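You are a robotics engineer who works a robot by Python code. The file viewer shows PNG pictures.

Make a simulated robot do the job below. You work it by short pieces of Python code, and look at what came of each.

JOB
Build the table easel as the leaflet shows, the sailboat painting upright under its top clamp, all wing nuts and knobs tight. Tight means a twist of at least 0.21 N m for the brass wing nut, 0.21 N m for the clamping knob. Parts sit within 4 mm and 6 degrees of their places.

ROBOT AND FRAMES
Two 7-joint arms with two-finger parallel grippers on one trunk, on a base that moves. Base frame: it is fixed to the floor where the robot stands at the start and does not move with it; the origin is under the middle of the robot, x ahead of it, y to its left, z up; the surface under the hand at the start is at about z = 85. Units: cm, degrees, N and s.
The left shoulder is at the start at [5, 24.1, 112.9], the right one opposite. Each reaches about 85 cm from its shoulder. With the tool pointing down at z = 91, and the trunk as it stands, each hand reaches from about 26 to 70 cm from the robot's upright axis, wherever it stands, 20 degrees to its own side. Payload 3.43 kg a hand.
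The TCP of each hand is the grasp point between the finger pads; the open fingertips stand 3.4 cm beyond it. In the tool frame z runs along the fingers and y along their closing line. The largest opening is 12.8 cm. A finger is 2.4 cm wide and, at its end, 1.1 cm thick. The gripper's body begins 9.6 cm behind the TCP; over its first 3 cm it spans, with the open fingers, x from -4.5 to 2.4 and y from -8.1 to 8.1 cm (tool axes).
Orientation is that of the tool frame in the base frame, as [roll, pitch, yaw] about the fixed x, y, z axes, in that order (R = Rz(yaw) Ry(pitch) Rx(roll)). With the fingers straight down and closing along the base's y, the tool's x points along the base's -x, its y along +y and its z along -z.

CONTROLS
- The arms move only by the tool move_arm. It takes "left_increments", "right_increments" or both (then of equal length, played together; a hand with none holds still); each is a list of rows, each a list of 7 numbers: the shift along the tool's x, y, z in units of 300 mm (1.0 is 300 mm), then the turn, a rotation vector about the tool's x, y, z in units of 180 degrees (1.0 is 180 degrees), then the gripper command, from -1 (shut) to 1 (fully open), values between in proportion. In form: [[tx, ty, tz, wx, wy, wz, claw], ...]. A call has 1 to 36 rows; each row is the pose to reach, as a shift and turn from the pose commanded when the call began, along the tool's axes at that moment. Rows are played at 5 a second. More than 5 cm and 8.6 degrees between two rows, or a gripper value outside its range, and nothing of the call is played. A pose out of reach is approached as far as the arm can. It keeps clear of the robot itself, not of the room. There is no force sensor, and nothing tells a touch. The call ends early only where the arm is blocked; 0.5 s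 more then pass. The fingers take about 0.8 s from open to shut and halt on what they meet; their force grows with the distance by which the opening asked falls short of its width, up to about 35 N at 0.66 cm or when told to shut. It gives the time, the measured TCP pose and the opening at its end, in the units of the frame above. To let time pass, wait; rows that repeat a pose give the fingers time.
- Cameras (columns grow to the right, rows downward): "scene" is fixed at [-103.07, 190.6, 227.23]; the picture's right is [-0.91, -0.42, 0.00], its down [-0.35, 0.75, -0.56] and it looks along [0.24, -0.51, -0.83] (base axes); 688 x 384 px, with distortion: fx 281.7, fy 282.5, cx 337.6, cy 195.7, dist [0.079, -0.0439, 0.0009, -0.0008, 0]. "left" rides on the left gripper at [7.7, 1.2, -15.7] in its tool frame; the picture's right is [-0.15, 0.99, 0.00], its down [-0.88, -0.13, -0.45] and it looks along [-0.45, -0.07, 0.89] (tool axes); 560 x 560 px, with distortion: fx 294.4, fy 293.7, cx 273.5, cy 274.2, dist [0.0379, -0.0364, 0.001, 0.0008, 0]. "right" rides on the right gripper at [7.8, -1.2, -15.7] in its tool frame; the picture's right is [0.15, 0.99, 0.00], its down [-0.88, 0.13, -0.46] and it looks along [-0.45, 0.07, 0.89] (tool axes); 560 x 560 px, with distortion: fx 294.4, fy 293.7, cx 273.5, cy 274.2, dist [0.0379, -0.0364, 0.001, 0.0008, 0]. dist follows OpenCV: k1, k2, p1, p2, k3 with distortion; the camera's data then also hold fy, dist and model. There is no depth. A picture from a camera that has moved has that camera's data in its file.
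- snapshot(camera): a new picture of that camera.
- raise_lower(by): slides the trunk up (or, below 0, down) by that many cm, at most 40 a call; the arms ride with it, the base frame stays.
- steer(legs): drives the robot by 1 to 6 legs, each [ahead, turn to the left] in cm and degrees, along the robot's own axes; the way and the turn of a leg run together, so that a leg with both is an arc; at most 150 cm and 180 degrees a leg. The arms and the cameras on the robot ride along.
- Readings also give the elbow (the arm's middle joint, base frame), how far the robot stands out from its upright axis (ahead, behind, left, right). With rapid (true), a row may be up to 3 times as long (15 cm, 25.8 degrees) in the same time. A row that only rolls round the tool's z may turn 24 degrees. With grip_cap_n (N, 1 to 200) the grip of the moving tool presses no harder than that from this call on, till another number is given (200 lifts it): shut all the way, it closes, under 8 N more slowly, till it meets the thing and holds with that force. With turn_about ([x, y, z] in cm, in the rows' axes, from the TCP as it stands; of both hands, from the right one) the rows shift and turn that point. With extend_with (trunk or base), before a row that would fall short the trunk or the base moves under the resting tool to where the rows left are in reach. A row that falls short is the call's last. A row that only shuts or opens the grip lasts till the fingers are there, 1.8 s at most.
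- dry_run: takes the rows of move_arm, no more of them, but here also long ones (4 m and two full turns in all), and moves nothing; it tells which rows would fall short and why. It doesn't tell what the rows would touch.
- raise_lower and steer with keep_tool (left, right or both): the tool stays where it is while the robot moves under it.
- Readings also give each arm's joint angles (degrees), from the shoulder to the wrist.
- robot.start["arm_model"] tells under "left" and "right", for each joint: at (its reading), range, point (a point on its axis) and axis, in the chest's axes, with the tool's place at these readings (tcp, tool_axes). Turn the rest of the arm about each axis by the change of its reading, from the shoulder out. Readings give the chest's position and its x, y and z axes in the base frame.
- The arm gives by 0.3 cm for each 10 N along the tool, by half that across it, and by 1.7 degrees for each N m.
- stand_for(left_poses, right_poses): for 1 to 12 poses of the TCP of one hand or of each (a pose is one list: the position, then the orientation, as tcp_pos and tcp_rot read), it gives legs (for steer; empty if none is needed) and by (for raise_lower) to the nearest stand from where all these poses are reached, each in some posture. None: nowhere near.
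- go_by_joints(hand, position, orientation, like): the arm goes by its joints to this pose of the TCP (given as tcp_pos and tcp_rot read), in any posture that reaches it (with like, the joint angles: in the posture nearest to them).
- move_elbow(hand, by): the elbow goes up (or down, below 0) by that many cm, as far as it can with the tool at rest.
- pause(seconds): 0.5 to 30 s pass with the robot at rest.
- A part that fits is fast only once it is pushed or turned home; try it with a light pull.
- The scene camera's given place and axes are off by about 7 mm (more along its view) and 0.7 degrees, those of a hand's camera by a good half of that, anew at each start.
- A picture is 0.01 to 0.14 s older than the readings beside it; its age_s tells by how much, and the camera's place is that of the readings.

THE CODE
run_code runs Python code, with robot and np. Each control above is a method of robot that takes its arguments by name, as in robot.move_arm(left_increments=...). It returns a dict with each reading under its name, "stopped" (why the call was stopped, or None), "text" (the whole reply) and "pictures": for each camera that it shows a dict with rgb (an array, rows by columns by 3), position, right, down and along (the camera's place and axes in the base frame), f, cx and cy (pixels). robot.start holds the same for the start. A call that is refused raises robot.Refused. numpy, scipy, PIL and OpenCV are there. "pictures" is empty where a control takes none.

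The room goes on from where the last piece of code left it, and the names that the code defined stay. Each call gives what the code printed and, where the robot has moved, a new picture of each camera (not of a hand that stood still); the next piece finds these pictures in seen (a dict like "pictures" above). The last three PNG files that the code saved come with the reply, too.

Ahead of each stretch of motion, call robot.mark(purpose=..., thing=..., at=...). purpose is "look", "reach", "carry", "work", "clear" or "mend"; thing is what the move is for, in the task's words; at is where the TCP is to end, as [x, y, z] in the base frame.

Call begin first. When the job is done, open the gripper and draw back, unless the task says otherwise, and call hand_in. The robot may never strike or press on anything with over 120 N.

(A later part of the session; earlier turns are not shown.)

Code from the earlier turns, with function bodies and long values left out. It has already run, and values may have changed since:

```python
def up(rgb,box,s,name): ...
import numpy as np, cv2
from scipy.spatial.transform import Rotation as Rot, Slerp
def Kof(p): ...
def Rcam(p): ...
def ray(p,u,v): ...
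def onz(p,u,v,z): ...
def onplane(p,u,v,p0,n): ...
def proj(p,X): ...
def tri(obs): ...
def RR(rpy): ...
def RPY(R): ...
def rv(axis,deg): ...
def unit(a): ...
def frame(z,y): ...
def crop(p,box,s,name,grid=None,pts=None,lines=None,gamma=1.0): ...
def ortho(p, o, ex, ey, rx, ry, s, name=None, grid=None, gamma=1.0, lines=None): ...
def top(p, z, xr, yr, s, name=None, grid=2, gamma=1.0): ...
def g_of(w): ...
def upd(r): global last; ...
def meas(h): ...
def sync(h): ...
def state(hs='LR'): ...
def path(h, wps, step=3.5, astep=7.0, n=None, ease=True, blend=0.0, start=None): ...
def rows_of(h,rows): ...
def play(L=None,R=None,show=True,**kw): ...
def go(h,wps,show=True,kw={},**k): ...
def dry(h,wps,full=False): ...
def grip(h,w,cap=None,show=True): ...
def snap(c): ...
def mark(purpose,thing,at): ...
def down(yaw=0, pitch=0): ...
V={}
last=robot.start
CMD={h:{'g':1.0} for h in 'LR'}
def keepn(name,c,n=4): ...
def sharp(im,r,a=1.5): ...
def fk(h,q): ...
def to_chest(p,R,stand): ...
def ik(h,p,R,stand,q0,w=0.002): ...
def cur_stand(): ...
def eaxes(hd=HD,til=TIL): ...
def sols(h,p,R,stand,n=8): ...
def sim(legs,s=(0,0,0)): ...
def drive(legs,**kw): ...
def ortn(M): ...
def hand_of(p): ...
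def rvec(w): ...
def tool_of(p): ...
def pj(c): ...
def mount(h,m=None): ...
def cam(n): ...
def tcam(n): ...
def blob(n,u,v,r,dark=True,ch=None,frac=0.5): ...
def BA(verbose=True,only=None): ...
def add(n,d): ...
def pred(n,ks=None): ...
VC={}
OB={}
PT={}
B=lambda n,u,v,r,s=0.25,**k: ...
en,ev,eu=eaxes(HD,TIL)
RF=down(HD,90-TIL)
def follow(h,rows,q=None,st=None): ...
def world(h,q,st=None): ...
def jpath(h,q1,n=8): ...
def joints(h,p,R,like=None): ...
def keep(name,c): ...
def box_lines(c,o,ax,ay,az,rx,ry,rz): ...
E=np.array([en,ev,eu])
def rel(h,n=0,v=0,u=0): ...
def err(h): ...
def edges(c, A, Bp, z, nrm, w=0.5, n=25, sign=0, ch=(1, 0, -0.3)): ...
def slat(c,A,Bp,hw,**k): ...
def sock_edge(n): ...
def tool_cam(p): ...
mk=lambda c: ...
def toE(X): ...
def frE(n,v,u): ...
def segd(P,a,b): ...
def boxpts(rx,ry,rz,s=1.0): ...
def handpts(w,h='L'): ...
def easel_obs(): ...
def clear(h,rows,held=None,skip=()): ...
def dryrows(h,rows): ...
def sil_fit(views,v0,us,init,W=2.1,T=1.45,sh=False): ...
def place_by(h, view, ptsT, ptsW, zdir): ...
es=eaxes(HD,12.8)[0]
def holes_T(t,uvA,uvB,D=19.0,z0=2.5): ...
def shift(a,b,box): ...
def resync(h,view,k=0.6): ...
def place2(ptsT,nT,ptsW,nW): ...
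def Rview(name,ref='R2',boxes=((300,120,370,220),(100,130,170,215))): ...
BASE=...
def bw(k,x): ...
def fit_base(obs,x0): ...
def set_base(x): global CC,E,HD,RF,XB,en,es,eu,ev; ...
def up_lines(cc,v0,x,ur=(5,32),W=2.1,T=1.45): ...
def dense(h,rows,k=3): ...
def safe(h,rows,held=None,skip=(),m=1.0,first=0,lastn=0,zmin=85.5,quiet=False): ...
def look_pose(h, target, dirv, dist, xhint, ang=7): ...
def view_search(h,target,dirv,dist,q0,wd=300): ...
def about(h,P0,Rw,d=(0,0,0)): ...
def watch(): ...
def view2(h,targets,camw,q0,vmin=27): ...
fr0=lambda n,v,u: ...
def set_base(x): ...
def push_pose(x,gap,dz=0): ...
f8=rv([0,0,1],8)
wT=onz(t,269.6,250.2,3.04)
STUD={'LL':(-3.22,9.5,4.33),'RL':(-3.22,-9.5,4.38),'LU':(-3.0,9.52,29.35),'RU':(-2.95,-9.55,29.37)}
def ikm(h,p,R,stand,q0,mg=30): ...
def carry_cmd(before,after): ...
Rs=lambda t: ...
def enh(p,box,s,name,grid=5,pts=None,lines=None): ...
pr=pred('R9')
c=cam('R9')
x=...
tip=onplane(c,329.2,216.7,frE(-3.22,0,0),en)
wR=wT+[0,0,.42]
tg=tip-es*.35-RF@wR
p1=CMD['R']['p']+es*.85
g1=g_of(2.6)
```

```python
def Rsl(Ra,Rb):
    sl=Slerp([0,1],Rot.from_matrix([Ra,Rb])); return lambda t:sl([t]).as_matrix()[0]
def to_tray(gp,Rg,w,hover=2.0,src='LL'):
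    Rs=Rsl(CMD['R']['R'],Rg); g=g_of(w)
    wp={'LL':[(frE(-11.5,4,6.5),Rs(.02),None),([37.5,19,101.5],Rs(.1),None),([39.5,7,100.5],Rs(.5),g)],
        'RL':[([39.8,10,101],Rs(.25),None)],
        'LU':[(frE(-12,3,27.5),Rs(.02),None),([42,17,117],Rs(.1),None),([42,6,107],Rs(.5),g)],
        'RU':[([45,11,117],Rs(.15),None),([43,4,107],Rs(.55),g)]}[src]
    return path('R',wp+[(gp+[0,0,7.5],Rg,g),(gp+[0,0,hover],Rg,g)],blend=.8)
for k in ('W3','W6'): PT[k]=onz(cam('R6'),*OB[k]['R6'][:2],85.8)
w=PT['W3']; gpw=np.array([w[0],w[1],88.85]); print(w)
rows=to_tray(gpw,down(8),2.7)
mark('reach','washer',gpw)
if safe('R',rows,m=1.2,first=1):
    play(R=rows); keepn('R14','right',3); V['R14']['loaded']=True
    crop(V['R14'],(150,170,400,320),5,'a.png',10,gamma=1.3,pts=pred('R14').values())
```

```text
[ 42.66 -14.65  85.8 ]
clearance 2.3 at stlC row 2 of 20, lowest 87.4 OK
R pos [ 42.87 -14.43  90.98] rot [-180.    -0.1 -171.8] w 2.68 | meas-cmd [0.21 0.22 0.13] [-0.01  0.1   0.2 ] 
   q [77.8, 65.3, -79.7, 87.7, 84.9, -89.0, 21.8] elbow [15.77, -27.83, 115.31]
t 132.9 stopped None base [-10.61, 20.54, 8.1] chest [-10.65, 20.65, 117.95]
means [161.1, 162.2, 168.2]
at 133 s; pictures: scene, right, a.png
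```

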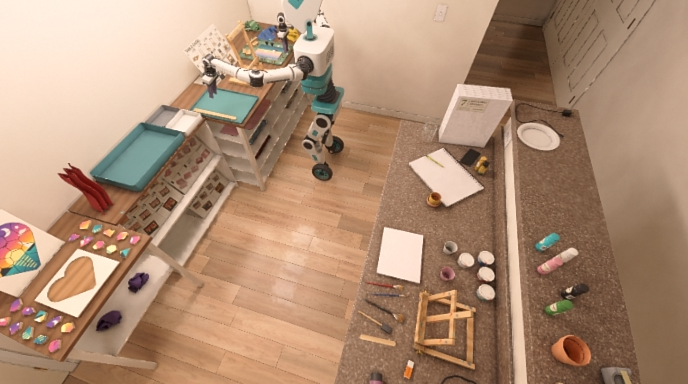

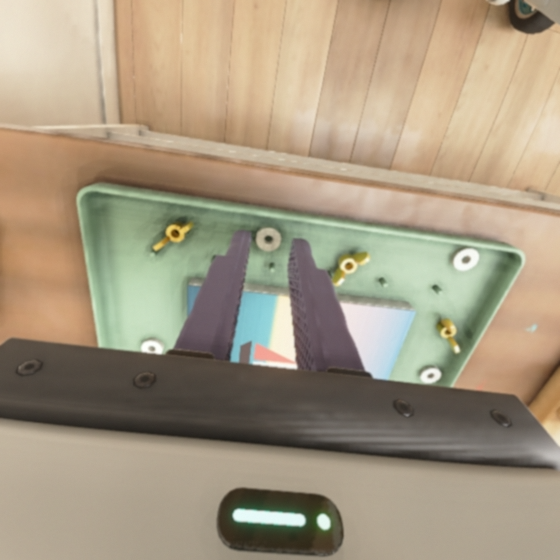

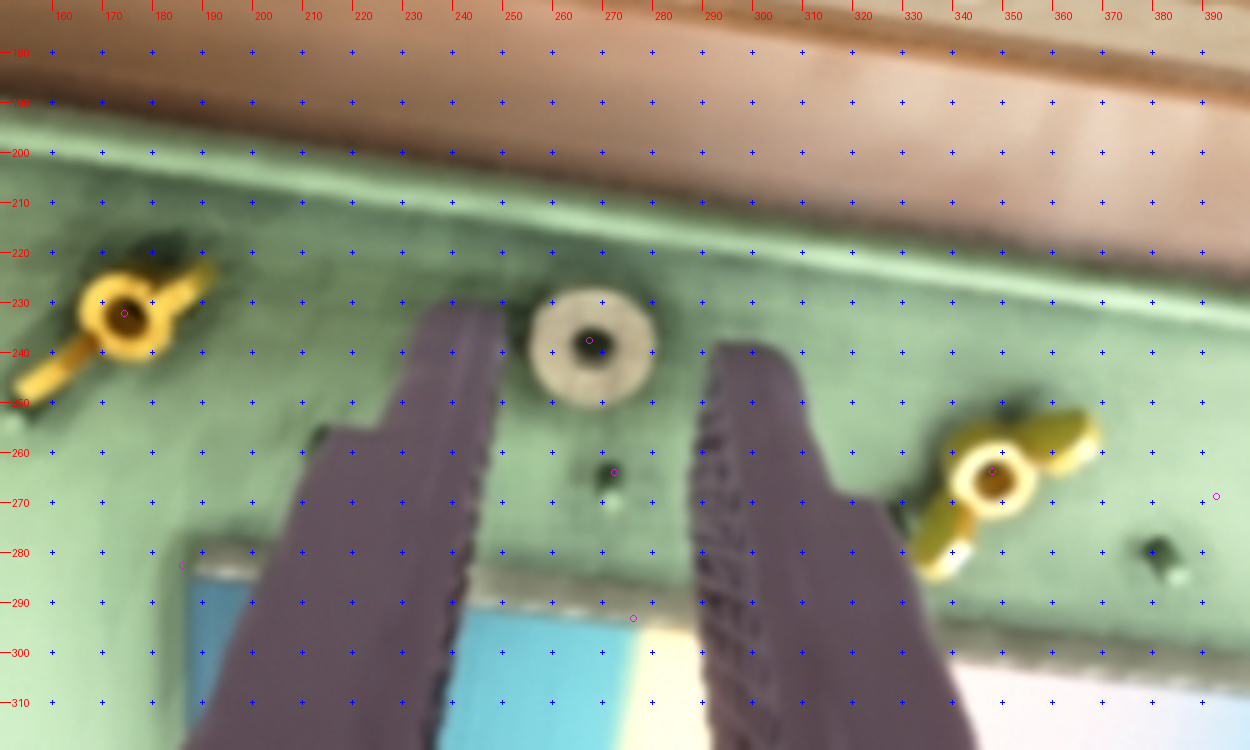

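```python
LOG={'L':[],'R':[]}
def retune(h,view=None,k=0.5):
    # keep my record of the commanded pose on the robot's
    p,R=meas(h)
    if view: c=cam(view); p,R=c['tp'],c['tR']
    w=Rot.from_matrix(R@CMD[h]['R'].T).as_rotvec(); d=p-CMD[h]['p']
    CMD[h]['R']=Rot.from_rotvec(w*0.3).as_matrix()@CMD[h]['R']; CMD[h]['p']=CMD[h]['p']+k*d; print('retune',d,np.degrees(w))
def auto_add(n,spec):
    pr=pred(n); d={}
    for k,r in spec.items():
        if k in pr:
            b=blob(n,*pr[k],r)
            if np.hypot(*(np.array(b)-pr[k]))<3.5: d[k]=(*b,.35)
            else: print('skip',k,b,pr[k])
    add(n,d)
auto_add('R14',{'W3':7,'N4':6,'N3':5.5,'W1':6,'N1':4.5})
BA(verbose=False); print(VC['R14'],PT['W3']); retune('R','R14',.8)
def pinch(gp,w,lift=None):
    go('R',[(gp+[0,0,1.0],None,g_of(w)),(gp,None,g_of(w))],n=4,show=False)
    grip('R',0)
w=PT['W3']; gpw=np.array([w[0],w[1],88.85])+f8@[0.1,0,0]
pinch(gpw,2.7)
def to_stud(k,tg,Rt,lift=5):
    p0=CMD['R']['p']; Rs=Rsl(CMD['R']['R'],Rt)
    wp={'LL':[([39.5,7,100.5],Rs(.5),None),([37.5,19,101.5],Rs(.92),None),(frE(-11.5,4,6.5),Rs(.99),None)],
        'RL':[([39.8,8,100.5],Rs(.65),None)],
        'LU':[([42,6,107],Rs(.5),None),([42,17,117],Rs(.9),None),(frE(-12,3,27.5),Rs(.99),None)],
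        'RU':[([43,4,107],Rs(.45),None),([45,11,117],Rs(.85),None)]}[k]
    return path('R',[(p0+[0,0,lift],None,None)]+wp+[(tg-es*1.5,Rt,None),(tg,Rt,None)],blend=.8)
tip=frE(-3.22,-9.6,4.4)
tg=tip-es*.9+eu*1.5-RF@np.array([0.1,0,3.46])
rows=to_stud('RL',tg,RF)
mark('carry','washer',tip-es*2)
if safe('R',rows,m=0.7):
    play(R=rows); keepn('R15','right',5); V['R15']['loaded']=True
    enh(V['R15'],(235,195,305,275),12,'a.png',pts=proj(cam('R15'),[tip]))
```

```text
[-0.05 -0.03 -0.03 -0.01  0.    0.03] [ 42.64 -14.61  85.88]
retune [0.17 0.19 0.05] [-0.09  0.06  0.26]
R pos [ 42.73 -14.71  89.05] rot [-180.    -0.1 -171.8] w 1.57 | meas-cmd [-0.01 -0.11  0.2 ] [0.01 0.08 0.12] 
   q [75.5, 65.2, -80.2, 87.1, 84.1, -86.4, 21.4] elbow [15.78, -27.73, 114.79]
t 134.8 stopped None base [-10.61, 20.54, 8.1] chest [-10.65, 20.65, 117.95]
clearance 1.0 at stlR row 14 of 15, lowest 86.0 OK
R pos [43.43 16.67 99.6 ] rot [ 178.7   77.1 -172.3] w 1.59 | meas-cmd [ 0.06 -0.16 -0.05] [0.27 0.14 0.07] 
   q [68.2, 38.0, -95.9, 127.4, -12.5, -89.3, 94.8] elbow [23.7, -16.42, 107.9]
t 138.2 stopped None base [-10.61, 20.54, 8.1] chest [-10.61, 20.51, 117.74]
means [157.7, 155.8, 163.5, 159.5, 164.2]
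at 138 s; pictures: scene, right, a.png
```

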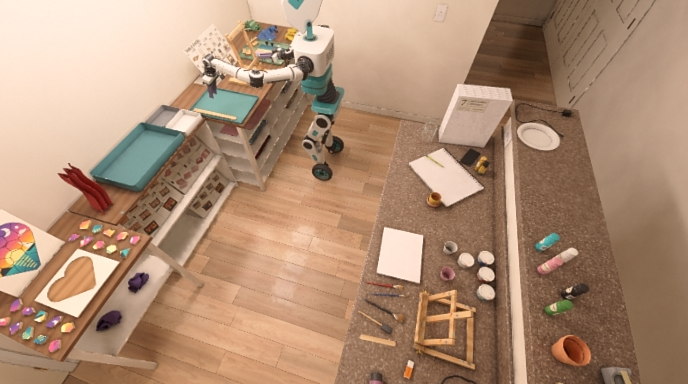

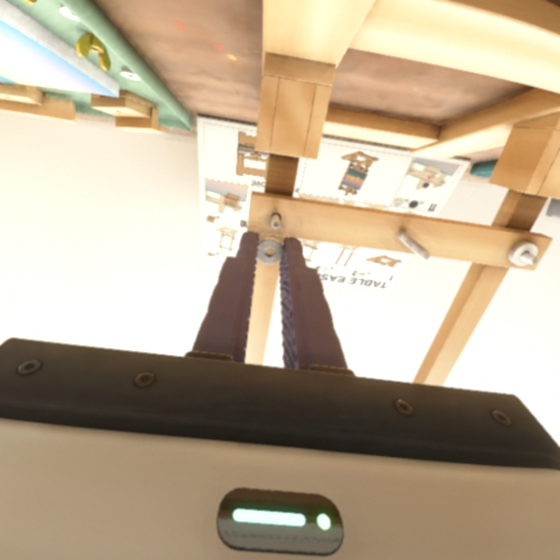

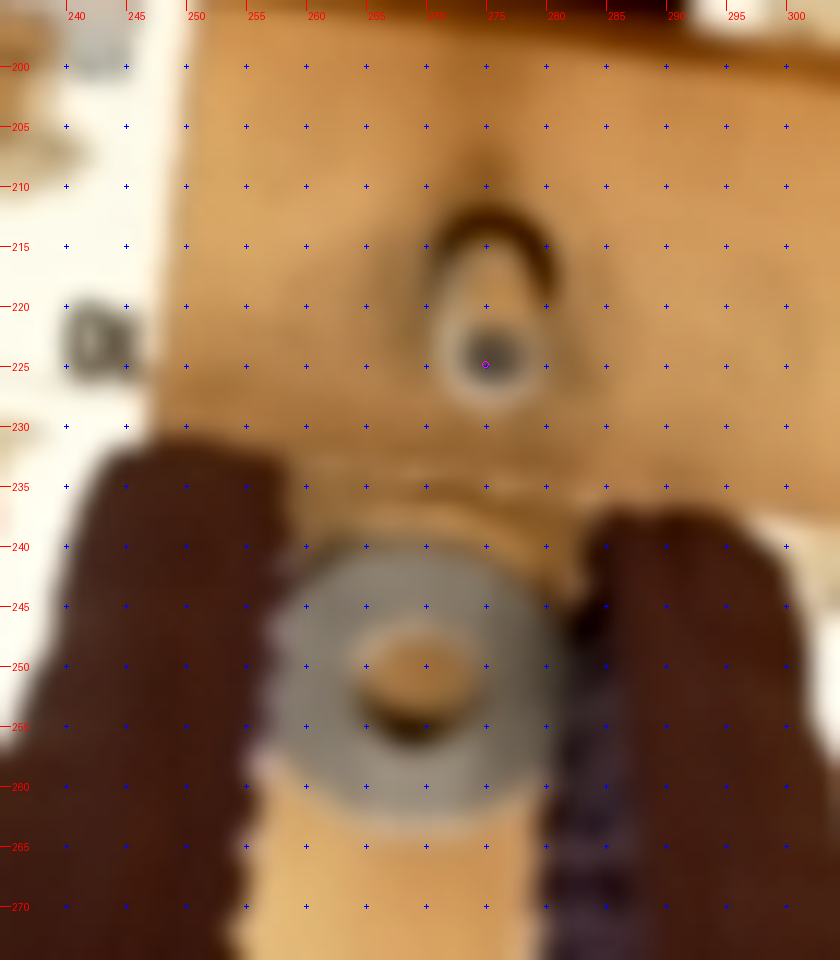

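```python
def align(view,uv_tip,n_tip,uv_part,z_part,thick,gap=.3,h='R'):
    c=cam(view); t=tcam(view)
    tip=onplane(c,*uv_tip,frE(n_tip,0,0),en); pT=onz(t,*uv_part,z_part)+[0,0,thick]
    d=tip-es*gap-(c['tp']+c['tR']@pT); print('tip',toE(tip),'part',pT,'move',E@d,'| expect tip at',proj(t,pT+[0,0,gap])[0])
    return d,pT
d,pT=align('R15',(275.5,224.1),-3.22,(269.1,251.5),3.04,.42)
p0=CMD['R']['p']; R1=CMD['R']['R']
play(R=[(p0+d*.5-es*.15,R1,-1),(p0+d-es*.1,R1,-1),(p0+d,R1,-1)])
keepn('R16','right',5); V['R16']['loaded']=True
enh(V['R16'],(250,225,290,270),20,'a.png',pts=proj(tcam('R16'),[pT+[0,0,.3]]))
```

```text
tip [-3.22 -9.57  4.34] part [ 0.05 -0.    3.46] move [ 0.55  0.21 -1.55] | expect tip at [269.23 247.49]
R pos [43.45 16.94 98.15] rot [-179.    77.2 -170.2] w 1.59 | meas-cmd [-0.1  -0.14  0.14] [-0.22 -0.04 -0.07] 
   q [66.5, 37.2, -96.9, 125.5, -14.9, -88.7, 95.4] elbow [23.44, -16.39, 107.3]
t 139.2 stopped None base [-10.61, 20.54, 8.1] chest [-10.62, 20.52, 117.74]
means [169.8, 157.3, 167.5, 155.5, 174.5]
at 139 s; pictures: scene, right, a.png
```

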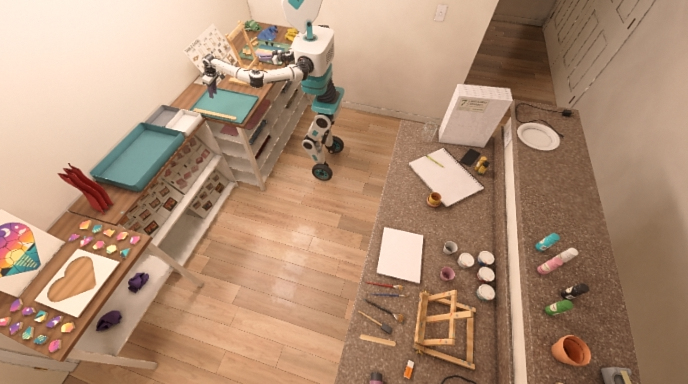

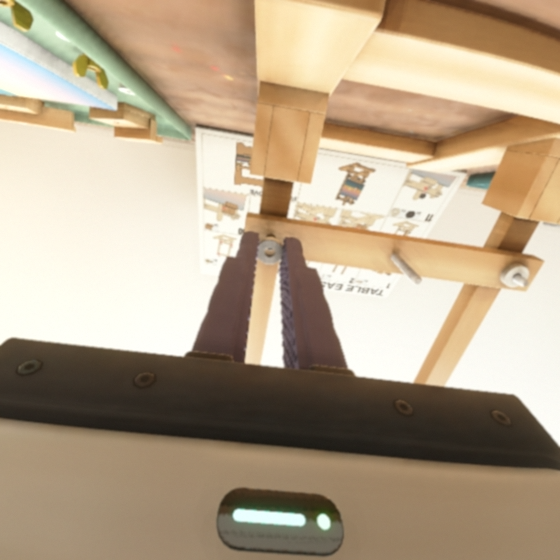

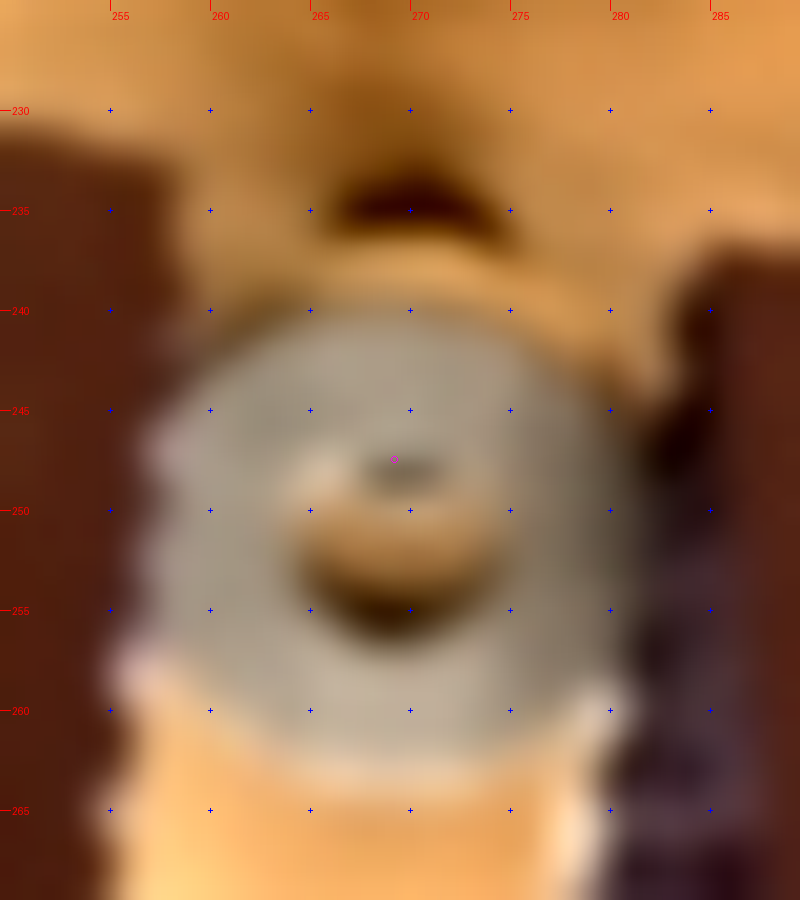

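```python
def px_fix(uv,exp,zdepth,h='R'):
    # move that brings the thing seen at uv to where exp is seen
    t=tcam('R16' if h=='R' else 'L22'); dT=onz(t,*uv,zdepth)-onz(t,*exp,zdepth); return CMD[h]['R']@dT
def push_on(fix,total,first=1.0):
    p1=CMD['R']['p']+fix; R1=CMD['R']['R']
    play(R=[(p1+es*s,R1,-1) for s in [0.05]+list(np.linspace(.35,total,int(np.ceil((total-.35)/.38))+1))],show=False); print(err('R'))
mark('work','washer',CMD['R']['p']+es*1.8)
push_on(px_fix((269.6,246.6),(269.23,247.49),3.76),1.8)
keepn('R17','right',3); V['R17']['loaded']=True
enh(V['R17'],(235,205,305,275),10,'a.png')
```

```text
(array([-0.19, -0.13,  0.22]), array([-0.2 , -0.  , -0.11]))
means [160.9, 166.5, 150.1]
at 141 s; pictures: scene, right, a.png
```

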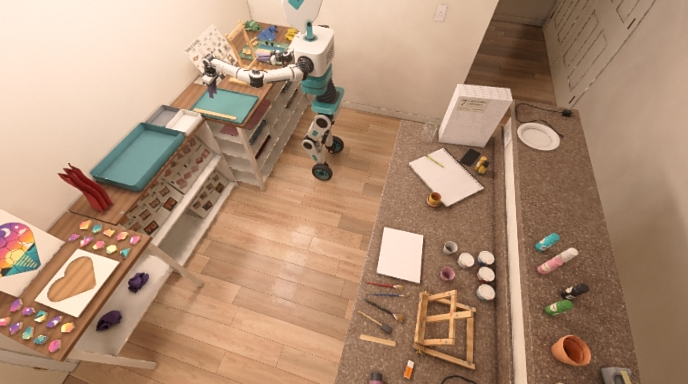

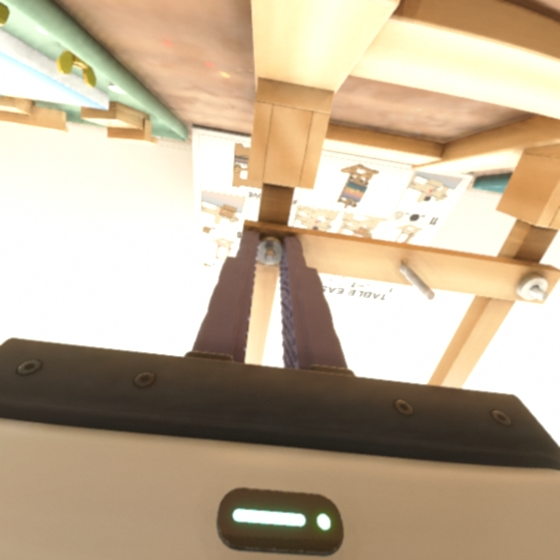

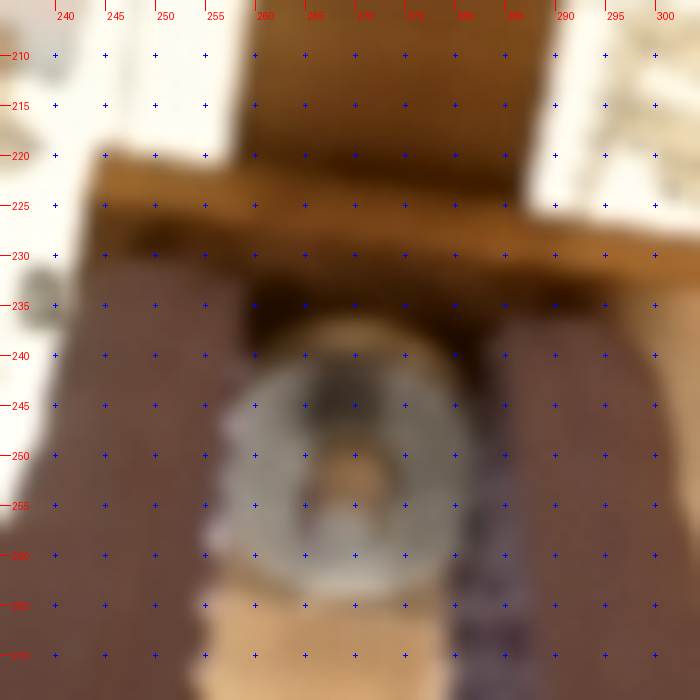

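```python
def release(w,back=3.5,name=None):
    p1=CMD['R']['p']; R1=CMD['R']['R']; g1=g_of(w)
    play(R=[(p1,R1,g1)]*3+path('R',[(p1-es*back,R1,g1)],start=(p1,R1,g1),n=3),show=False)
    if name: keepn(name,'right',3); V[name]['loaded']=True
rim=tri([(cam('R6'),336,203.5),(cam('R0'),278,198.7)]); print('rim',rim, onz(cam('R6'),336,203.5,86.6), onz(cam('R14'),468,240,86.6))
mark('clear','washer',CMD['R']['p']-es*3.5)
release(2.6,3.0,'R18')
w=PT['W1']; gpw=np.array([w[0],w[1],88.85])+f8@[0.55,0,0]
rows=to_tray(gpw,down(8),2.7,src='RL',hover=2.2)
mark('reach','washer',gpw)
if safe('R',rows,m=1.2,first=1):
    play(R=rows); keepn('R19','right',3); V['R19']['loaded']=True
    crop(V['R19'],(150,170,400,320),5,'a.png',10,gamma=1.3,pts=pred('R19').values())
enh(V['R18'],(235,195,305,265),8,'b.png')
```

```text
rim (array([38.83, -0.26, 84.86]), [0.09, 0.09]) [38.62 -0.71 86.6 ] [38.44 -1.33 86.6 ]
means [163.3, 166.6, 162.8]
clearance 2.5 at stlR row 1 of 15, lowest 87.6 OK
R pos [40.47 -0.14 91.04] rot [-180.    -0.2 -172. ] w 2.66 | meas-cmd [-0.02 -0.17 -0.01] [-0.03  0.2  -0.  ] 
   q [78.1, 52.5, -80.2, 98.1, 83.0, -91.4, 44.9] elbow [20.84, -22.68, 114.06]
t 146.3 stopped None base [-10.61, 20.54, 8.1] chest [-10.57, 20.46, 118.15]
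means [154.9, 156.0, 165.7]
at 146 s; pictures: scene, right, a.png, b.png
```

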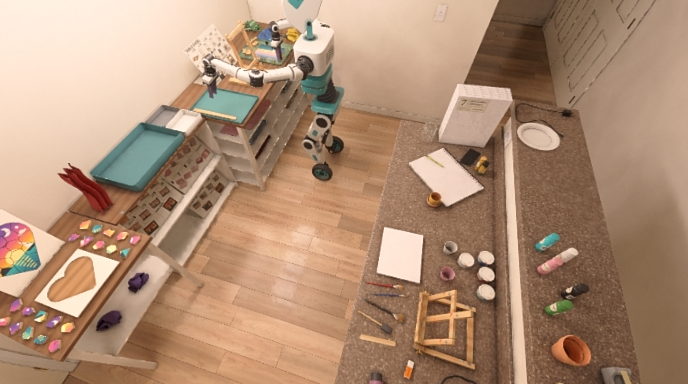

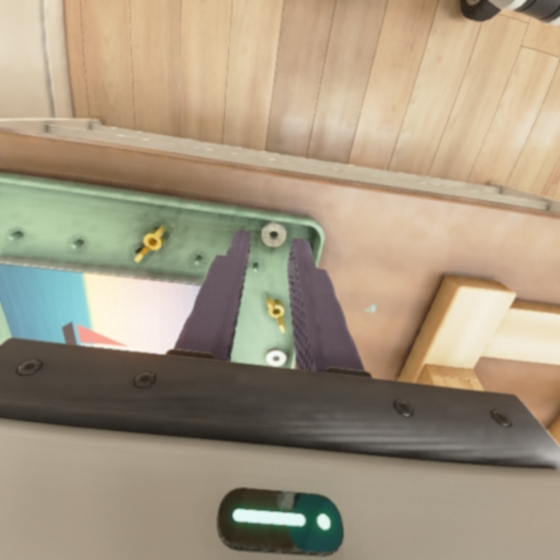

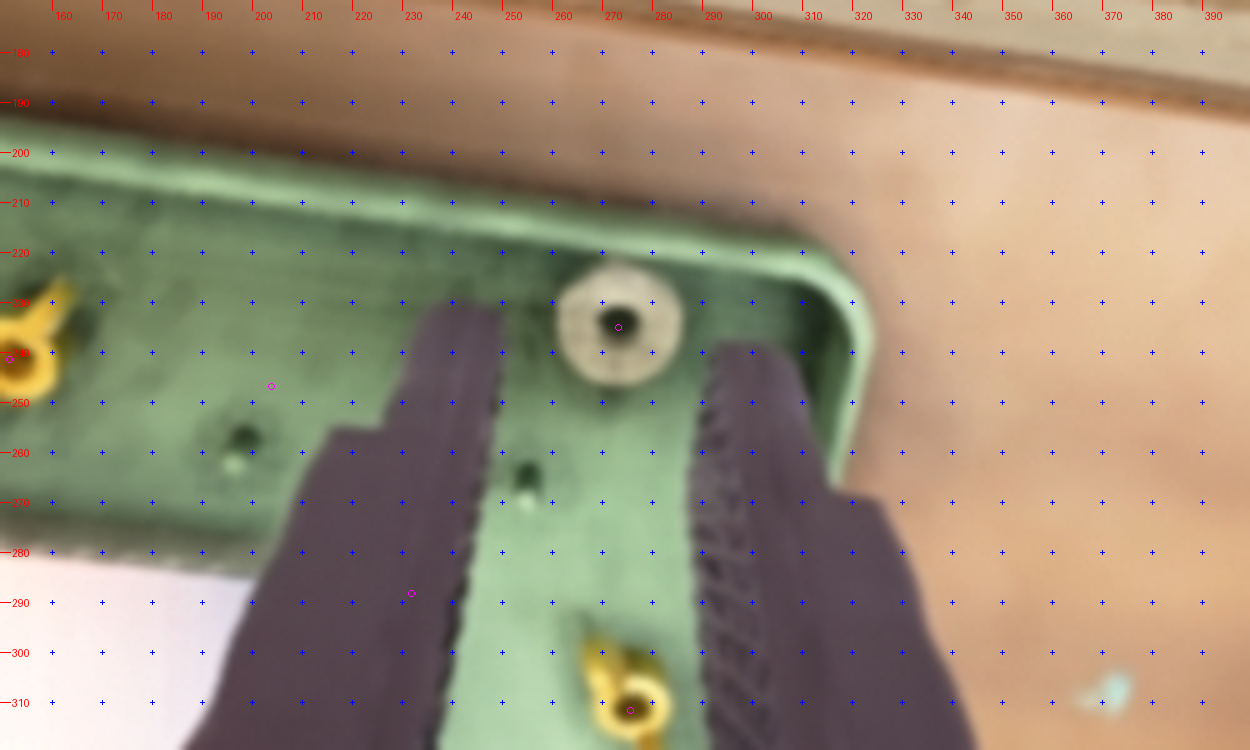

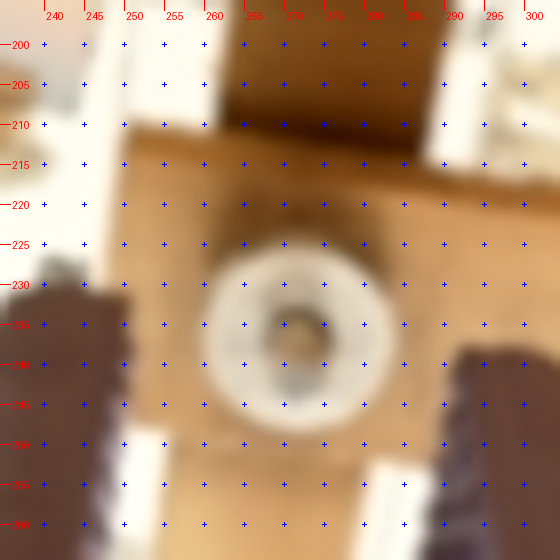

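```python
auto_add('R19',{'W1':7,'N3':5.5,'W4':4,'N1':4.5}); BA(verbose=False); retune('R','R19',.8)
w=PT['W1']; gpw=np.array([w[0],w[1],88.85])+f8@[0.5,0,0]
pinch(gpw,2.35)
tip=frE(*STUD['LU'])
tg=tip-es*1.0+eu*1.6-RF@np.array([0.5,0,3.46])
rows=to_stud('LU',tg,RF)
mark('carry','washer',tip-es*2)
if safe('R',rows,m=0.7):
    play(R=rows); keepn('R20','right',5); V['R20']['loaded']=True
    enh(V['R20'],(235,190,305,270),12,'a.png',pts=proj(cam('R20'),[tip]))
```

```text
retune [ 0.01 -0.23 -0.02] [0.01 0.14 0.02]
R pos [40.42  0.14 89.  ] rot [-180.    -0.1 -172. ] w 1.61 | meas-cmd [-0.01  0.11  0.15] [-0.02  0.06 -0.  ] 
   q [78.0, 52.2, -83.2, 97.8, 82.4, -88.3, 45.2] elbow [20.73, -22.69, 113.48]
t 148.2 stopped None base [-10.61, 20.54, 8.1] chest [-10.6, 20.61, 117.76]
clearance 1.8 at stuL row 19 of 20, lowest 86.0 OK
R pos [ 45.78  36.65 124.55] rot [ 179.7   77.3 -171.3] w 1.61 | meas-cmd [0.02 0.09 0.03] [ 0.08 -0.09  0.1 ] 
   q [103.7, 0.1, -81.9, 92.1, 26.5, -94.4, 83.4] elbow [27.05, 3.59, 125.3]
t 152.7 stopped None base [-10.61, 20.54, 8.1] chest [-10.6, 20.61, 117.81]
means [172.1, 162.2, 167.6, 171.1, 168.1]
at 153 s; pictures: scene, right, a.png
```

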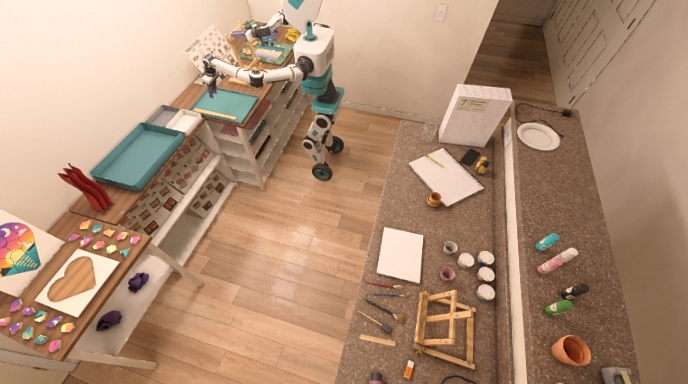

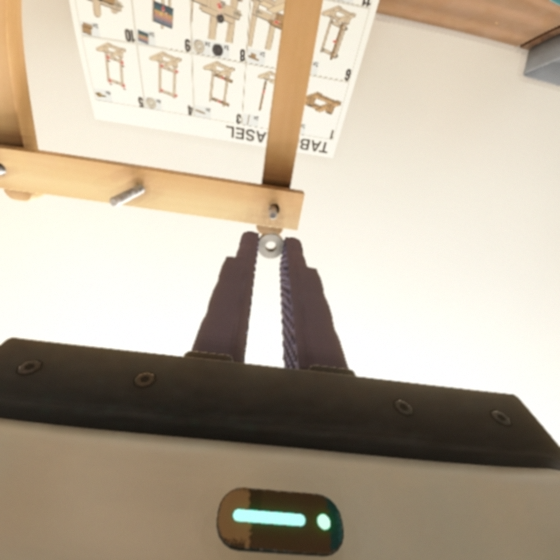

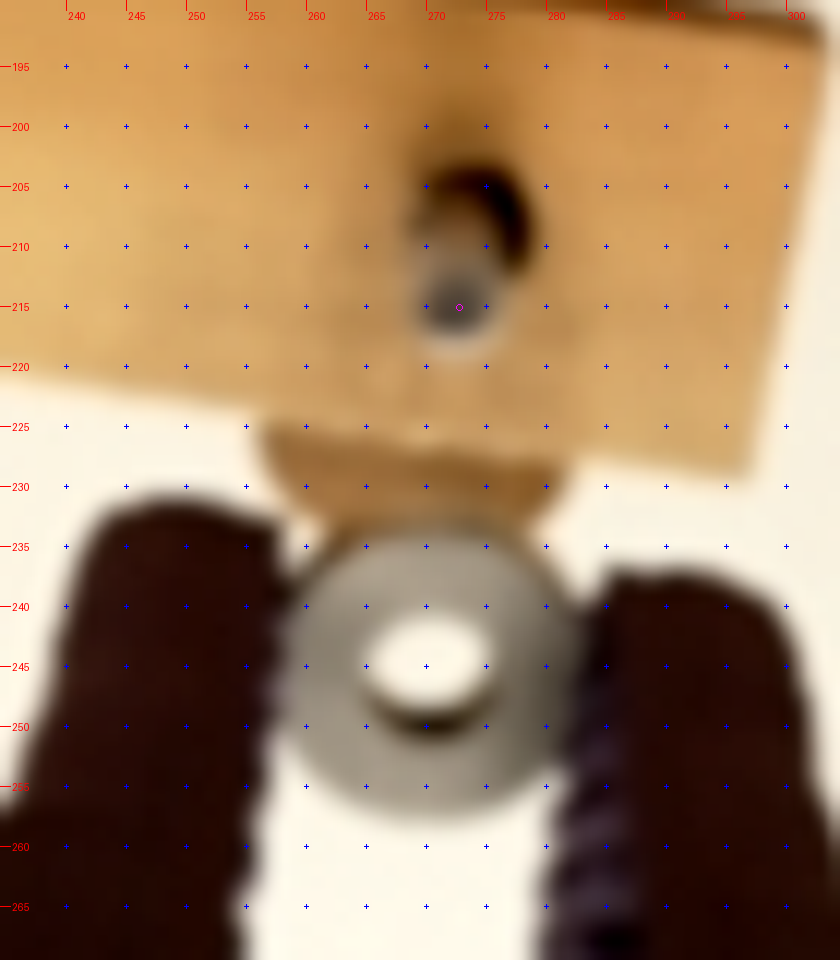

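```python
def approach(view,uv_tip,n_tip,uv_part,z_part,thick,name,gap=.3,box=(250,222,290,267)):
    d,pT=align(view,uv_tip,n_tip,uv_part,z_part,thick,gap)
    p0=CMD['R']['p']; R1=CMD['R']['R']
    play(R=[(p0+d*.5-es*.15,R1,-1),(p0+d-es*.1,R1,-1),(p0+d,R1,-1)],show=False); print(err('R'))
    keepn(name,'right',5); V[name]['loaded']=True
    ex=proj(tcam(name),[pT+[0,0,gap]]); enh(V[name],box,20,'a.png',pts=ex); return pT,ex[0]
pT,ex=approach('R20',(272.3,214.9),-3.0,(270.2,245.8),3.02,.42,'R21')
```

```text
tip [-3.    9.48 29.34] part [0.47 0.01 3.44] move [ 0.69 -0.11 -1.7 ] | expect tip at [270.29 241.93]
(array([-0.23,  0.1 ,  0.09]), array([ 0.04, -0.1 ,  0.11]))
means [159.2, 163.9, 174.7, 165.6, 172.2]
at 153 s; pictures: scene, right, a.png
```

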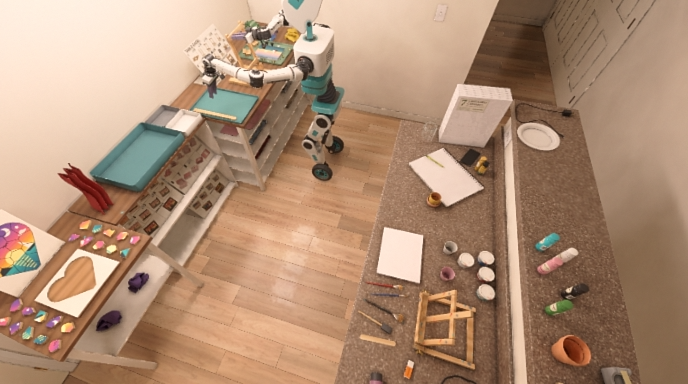

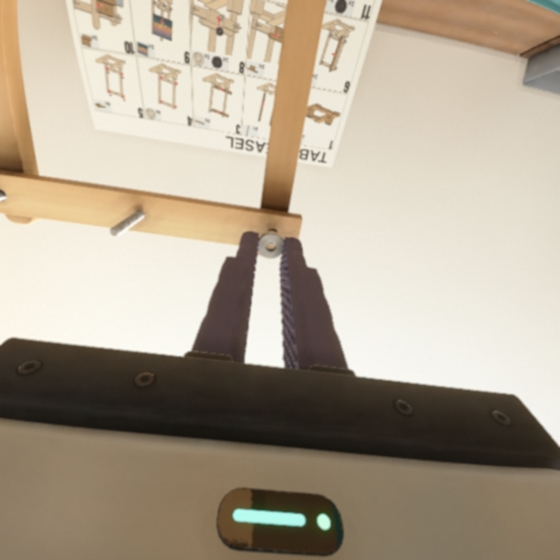

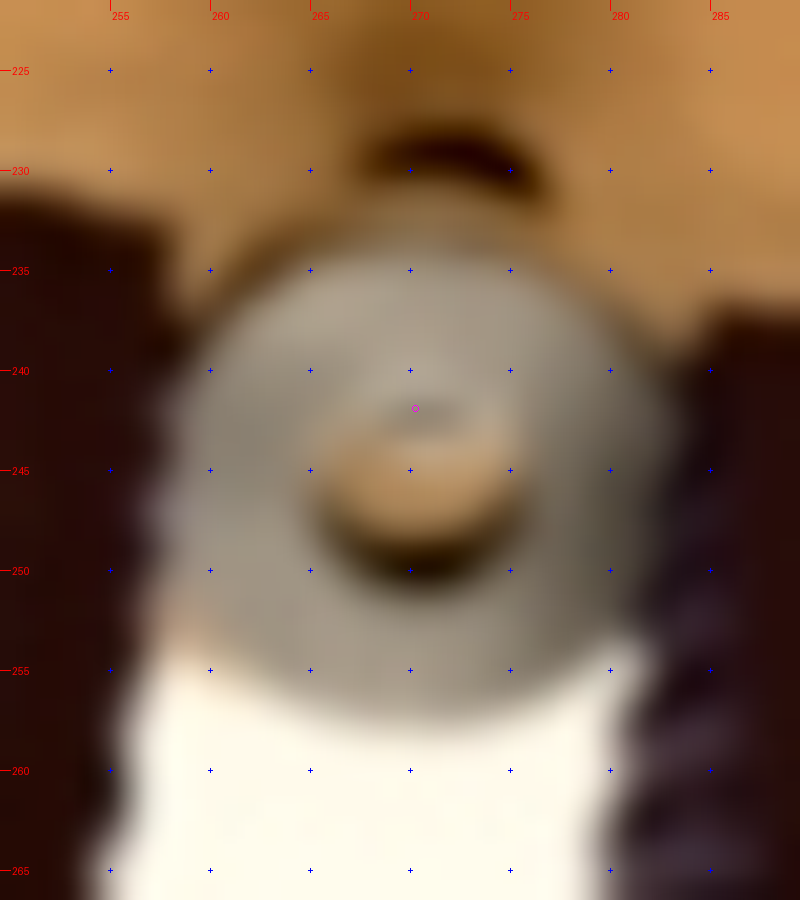

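```python
mark('work','washer onto the upper left stud',CMD['R']['p']+es*1.8)
push_on(px_fix((270.6,240.8),ex,3.75),1.8)
keepn('R22','right',5); V['R22']['loaded']=True
enh(V['R22'],(240,215,300,275),14,'a.png')
print(last['right_gripper_width'])
```

```text
(array([-0.17,  0.07,  0.25]), array([0.02, 0.1 , 0.21]))
means [172.7, 173.2, 160.6, 171.0, 178.0]
1.61
at 155 s; pictures: scene, right, a.png
```

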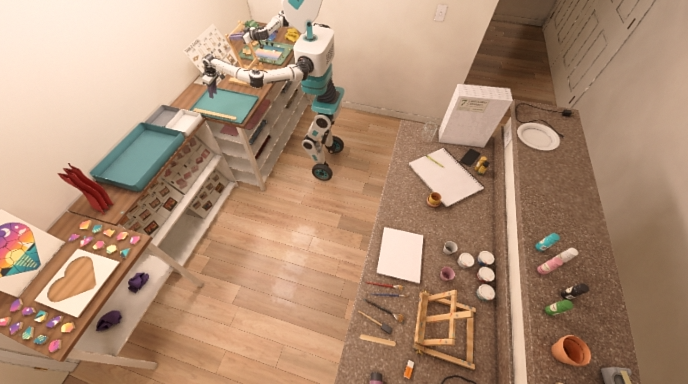

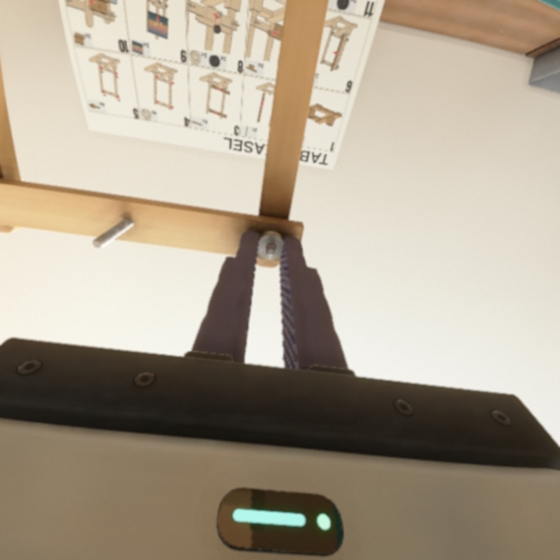

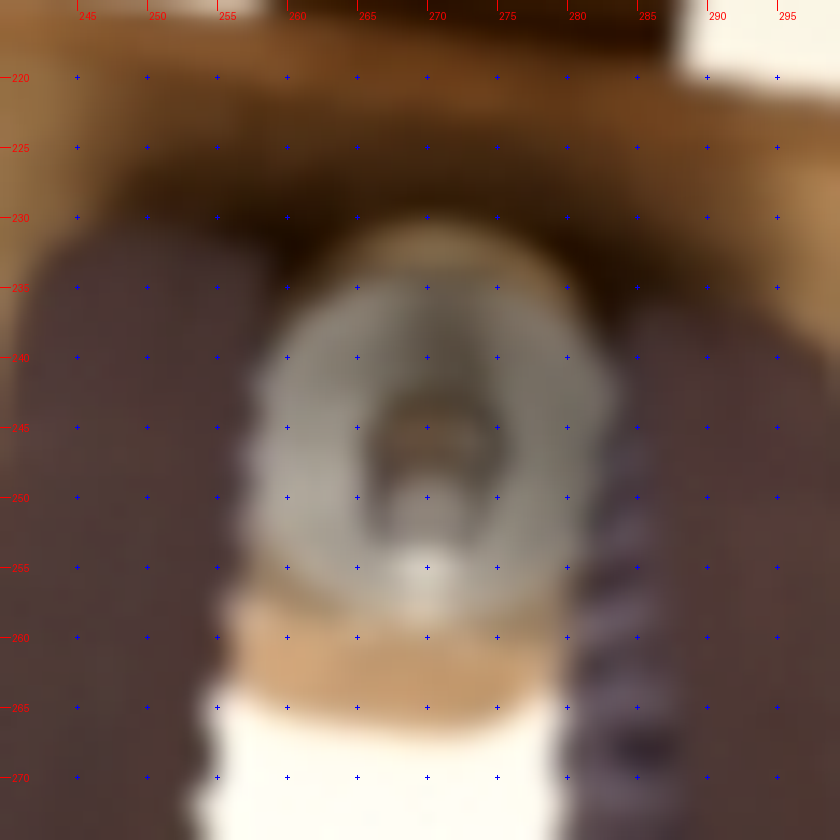

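```python
from PIL import Image
ims=[]
for n in ['R16','R17','R18','R21','R22']:
    enh(V[n],(245,220,295,275),7,'t.png'); ims.append(Image.open('t.png').copy())
W=sum(i.width for i in ims); im=Image.new('RGB',(W,ims[0].height)); x=0
for i in ims: im.paste(i,(x,0)); x+=i.width
im.save('a.png')
c=cam('R22')
pts=proj(c,[frE(-5.4,0,29.3),frE(-3.0,9.48,29.34),frE(-1.5,9.48,29.34),frE(-1.5,0,29.3)])
print(pts)
crop(V['R22'],(60,170,330,290),4,'b.png',grid=10,pts=pts)
print(toE(c['tp']+c['tR']@np.array([0,0,3.46])))
```

```text
[[ 94.6  242.06]
 [270.1  250.52]
 [270.2  242.4 ]
 [126.76 221.57]]
[-1.63  9.48 29.83]
at 155 s; pictures: t.png, a.png, b.png
```

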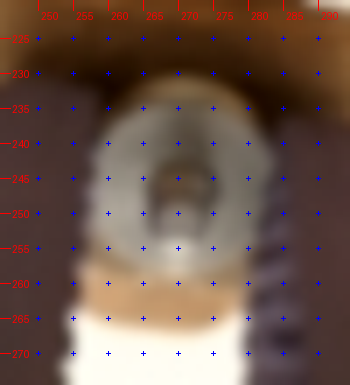

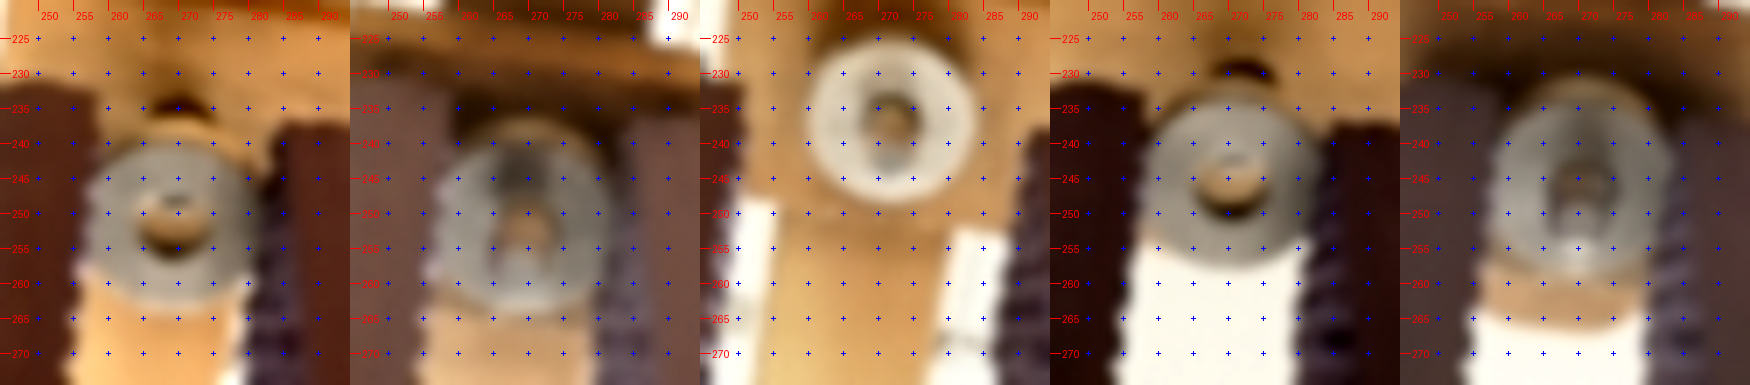

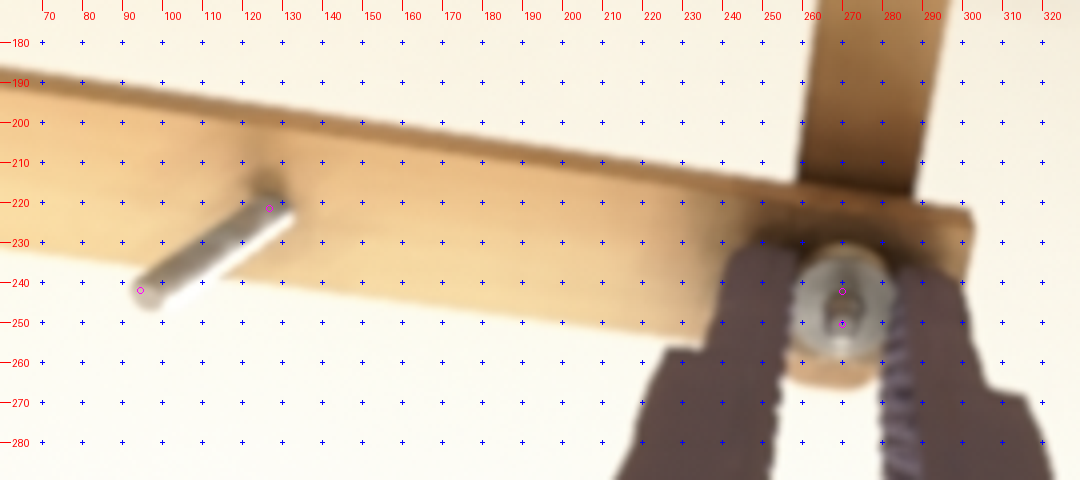

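```python
mark('clear','washer on the upper left stud',CMD['R']['p']-es*3)
release(2.6,3.0,'R23')
enh(V['R23'],(235,195,310,270),10,'a.png')
top(V['R19'] if False else V['R15'],85.8,(42,68),(-6,9),30,'b.png',grid=2) if False else None
for n in ['R7','R8','R9','R13','R14','R15','R19','R20']:
    c=cam(n); print(n,c['tp'].round(1),proj(c,[PT['W4']])[0])
```

```text
means [163.9, 165.8, 166.3]
R7 [42.6 -4.7 88.8] [334.79 369.94]
R8 [42.6 -4.6 91.9] [328.4 345.3]
R9 [ 38.5  30.9 100.6] [-45.1   39.95]
R13 [39.1 35.5 98.5] [-24.99 102.28]
R14 [ 42.8 -14.5  90.9] [429.78 375.39]
R15 [43.4 16.7 99.6] [74.44 13.21]
R19 [40.5 -0.2 91. ] [275.71 358.19]
R20 [ 45.8  36.6 124.6] [357602.34 533808.13]
at 157 s; pictures: scene, right, a.png
```

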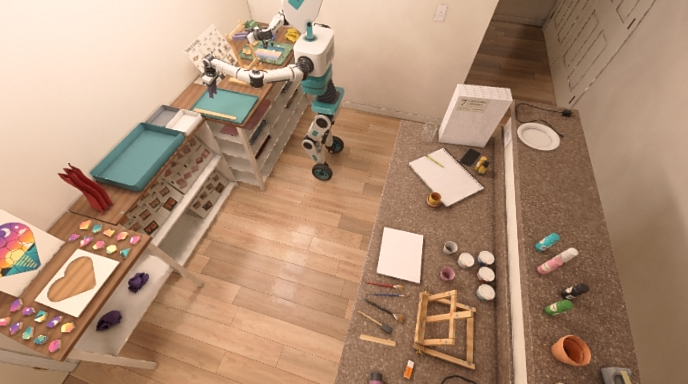

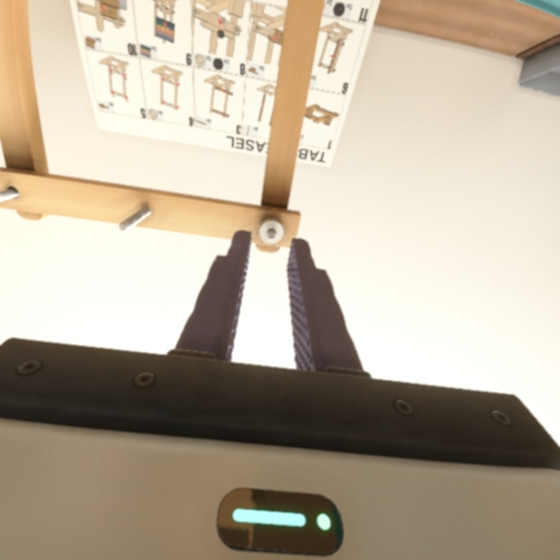

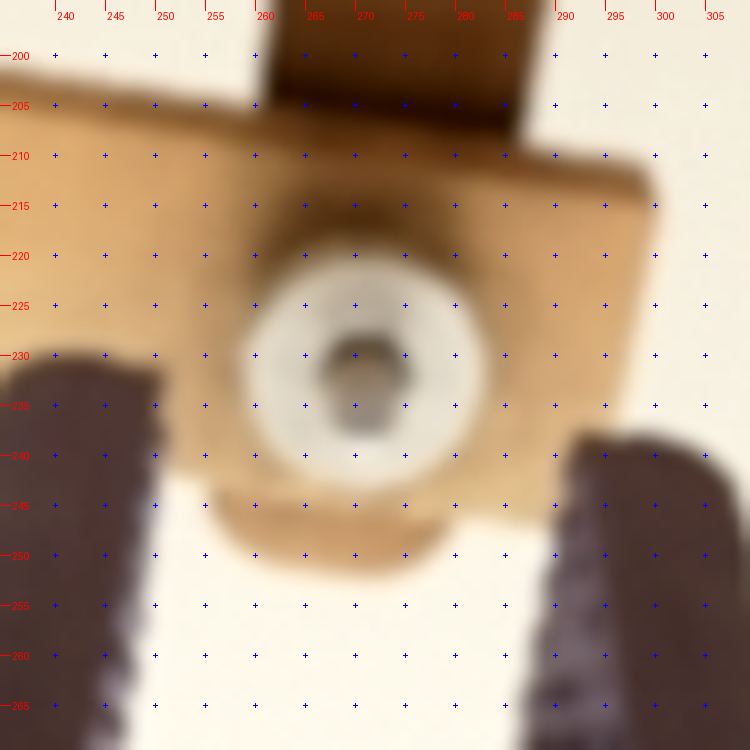

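```python
c=cam('R19'); top(c,85.8,(42,60),(-5,9),45,'a.png',grid=2)
for n in ['R2','R2b','R2c','R2d','R3','R3b','R4','R5','R6']:
    c=cam(n); print(n,c['tp'].round(1),proj(c,[PT['W4']])[0])
Rg=down(98,0); gp=np.array([51.22,3.54,88.85])
rows=to_tray(gp,Rg,2.4,hover=2.0,src='LU'); print(len(rows),safe('R',rows,first=1))
follow('R',rows[::4]+rows[-1:]);
```

```text
R2 [ 51.  -4. 110.] [344.09 132.82]
R2b [ 51.1  -4.  110. ] [344.48 132.39]
R2c [ 51.  -4. 110.] [344.05 132.83]
R2d [ 51.  -4. 110.] [343.72 132.7 ]
R3 [ 61.8   7.4 130.8] [-162.26 1141.81]
R3b [ 61.8   7.3 130.8] [-185.15 1183.82]
R4 [53.1  8.6 89.4] [339.36 181.26]
R5 [51.6 13.4 89.4] [347.2   60.92]
R6 [42.4 -4.7 92.9] [326.42 339.85]
clearance 2.5 at stuC row 2 of 25, lowest 87.4 OK
25 True
[ 44.2  34.9 122.6] [103.   3. -84.  99.  27. -97.  86.] 0.0
[ 41.8  22.9 119.2] [100.  27. -83. 126.  31. -97.  84.] 0.0
[ 42.   13.7 114. ] [ 98.  54. -82. 135.  45. -75.  61.] 0.0
[ 42.    7.3 108.2] [ 96.  68. -82. 127.  72. -64.  17.] 0.0
[ 45.5   5.1 103. ] [ 94.  58. -83. 105.  88. -74. -19.] 0.0
[49.7  3.9 98. ] [ 93.  40. -88.  76.  92. -88. -48.] 0.0
[51.2  3.5 90.8] [ 88.  33. -92.  64.  90. -86. -59.] 0.0
[51.2  3.5 90.8] [ 88.  33. -92.  64.  90. -86. -59.] 0.0
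at 157 s; pictures: scene, a.png
```

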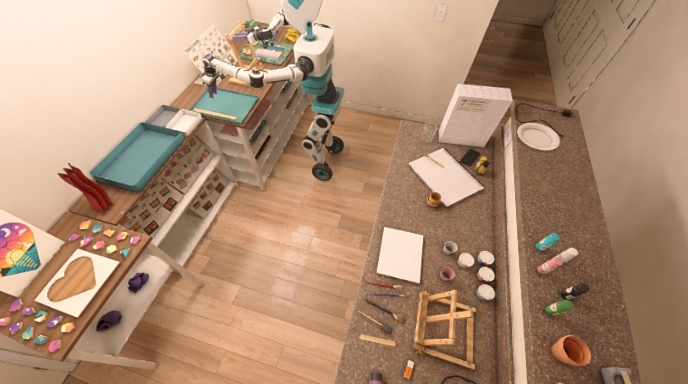

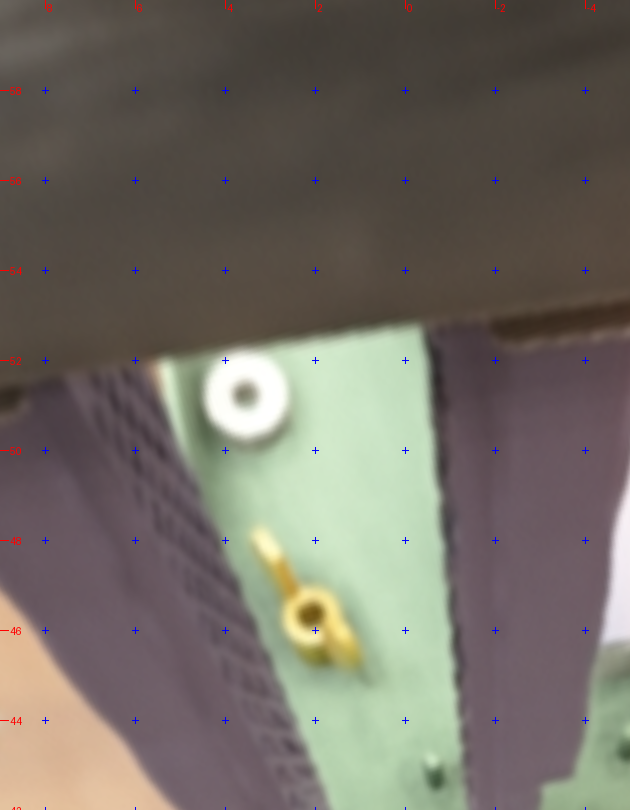

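```python
top(cam('R4'),85.8,(42,66),(-3,9),35,'a.png',grid=2)
top(cam('R2d'),85.8,(36,82),(-26,9),20,'b.png',grid=2)
```

```text
at 157 s; pictures: a.png, b.png
```

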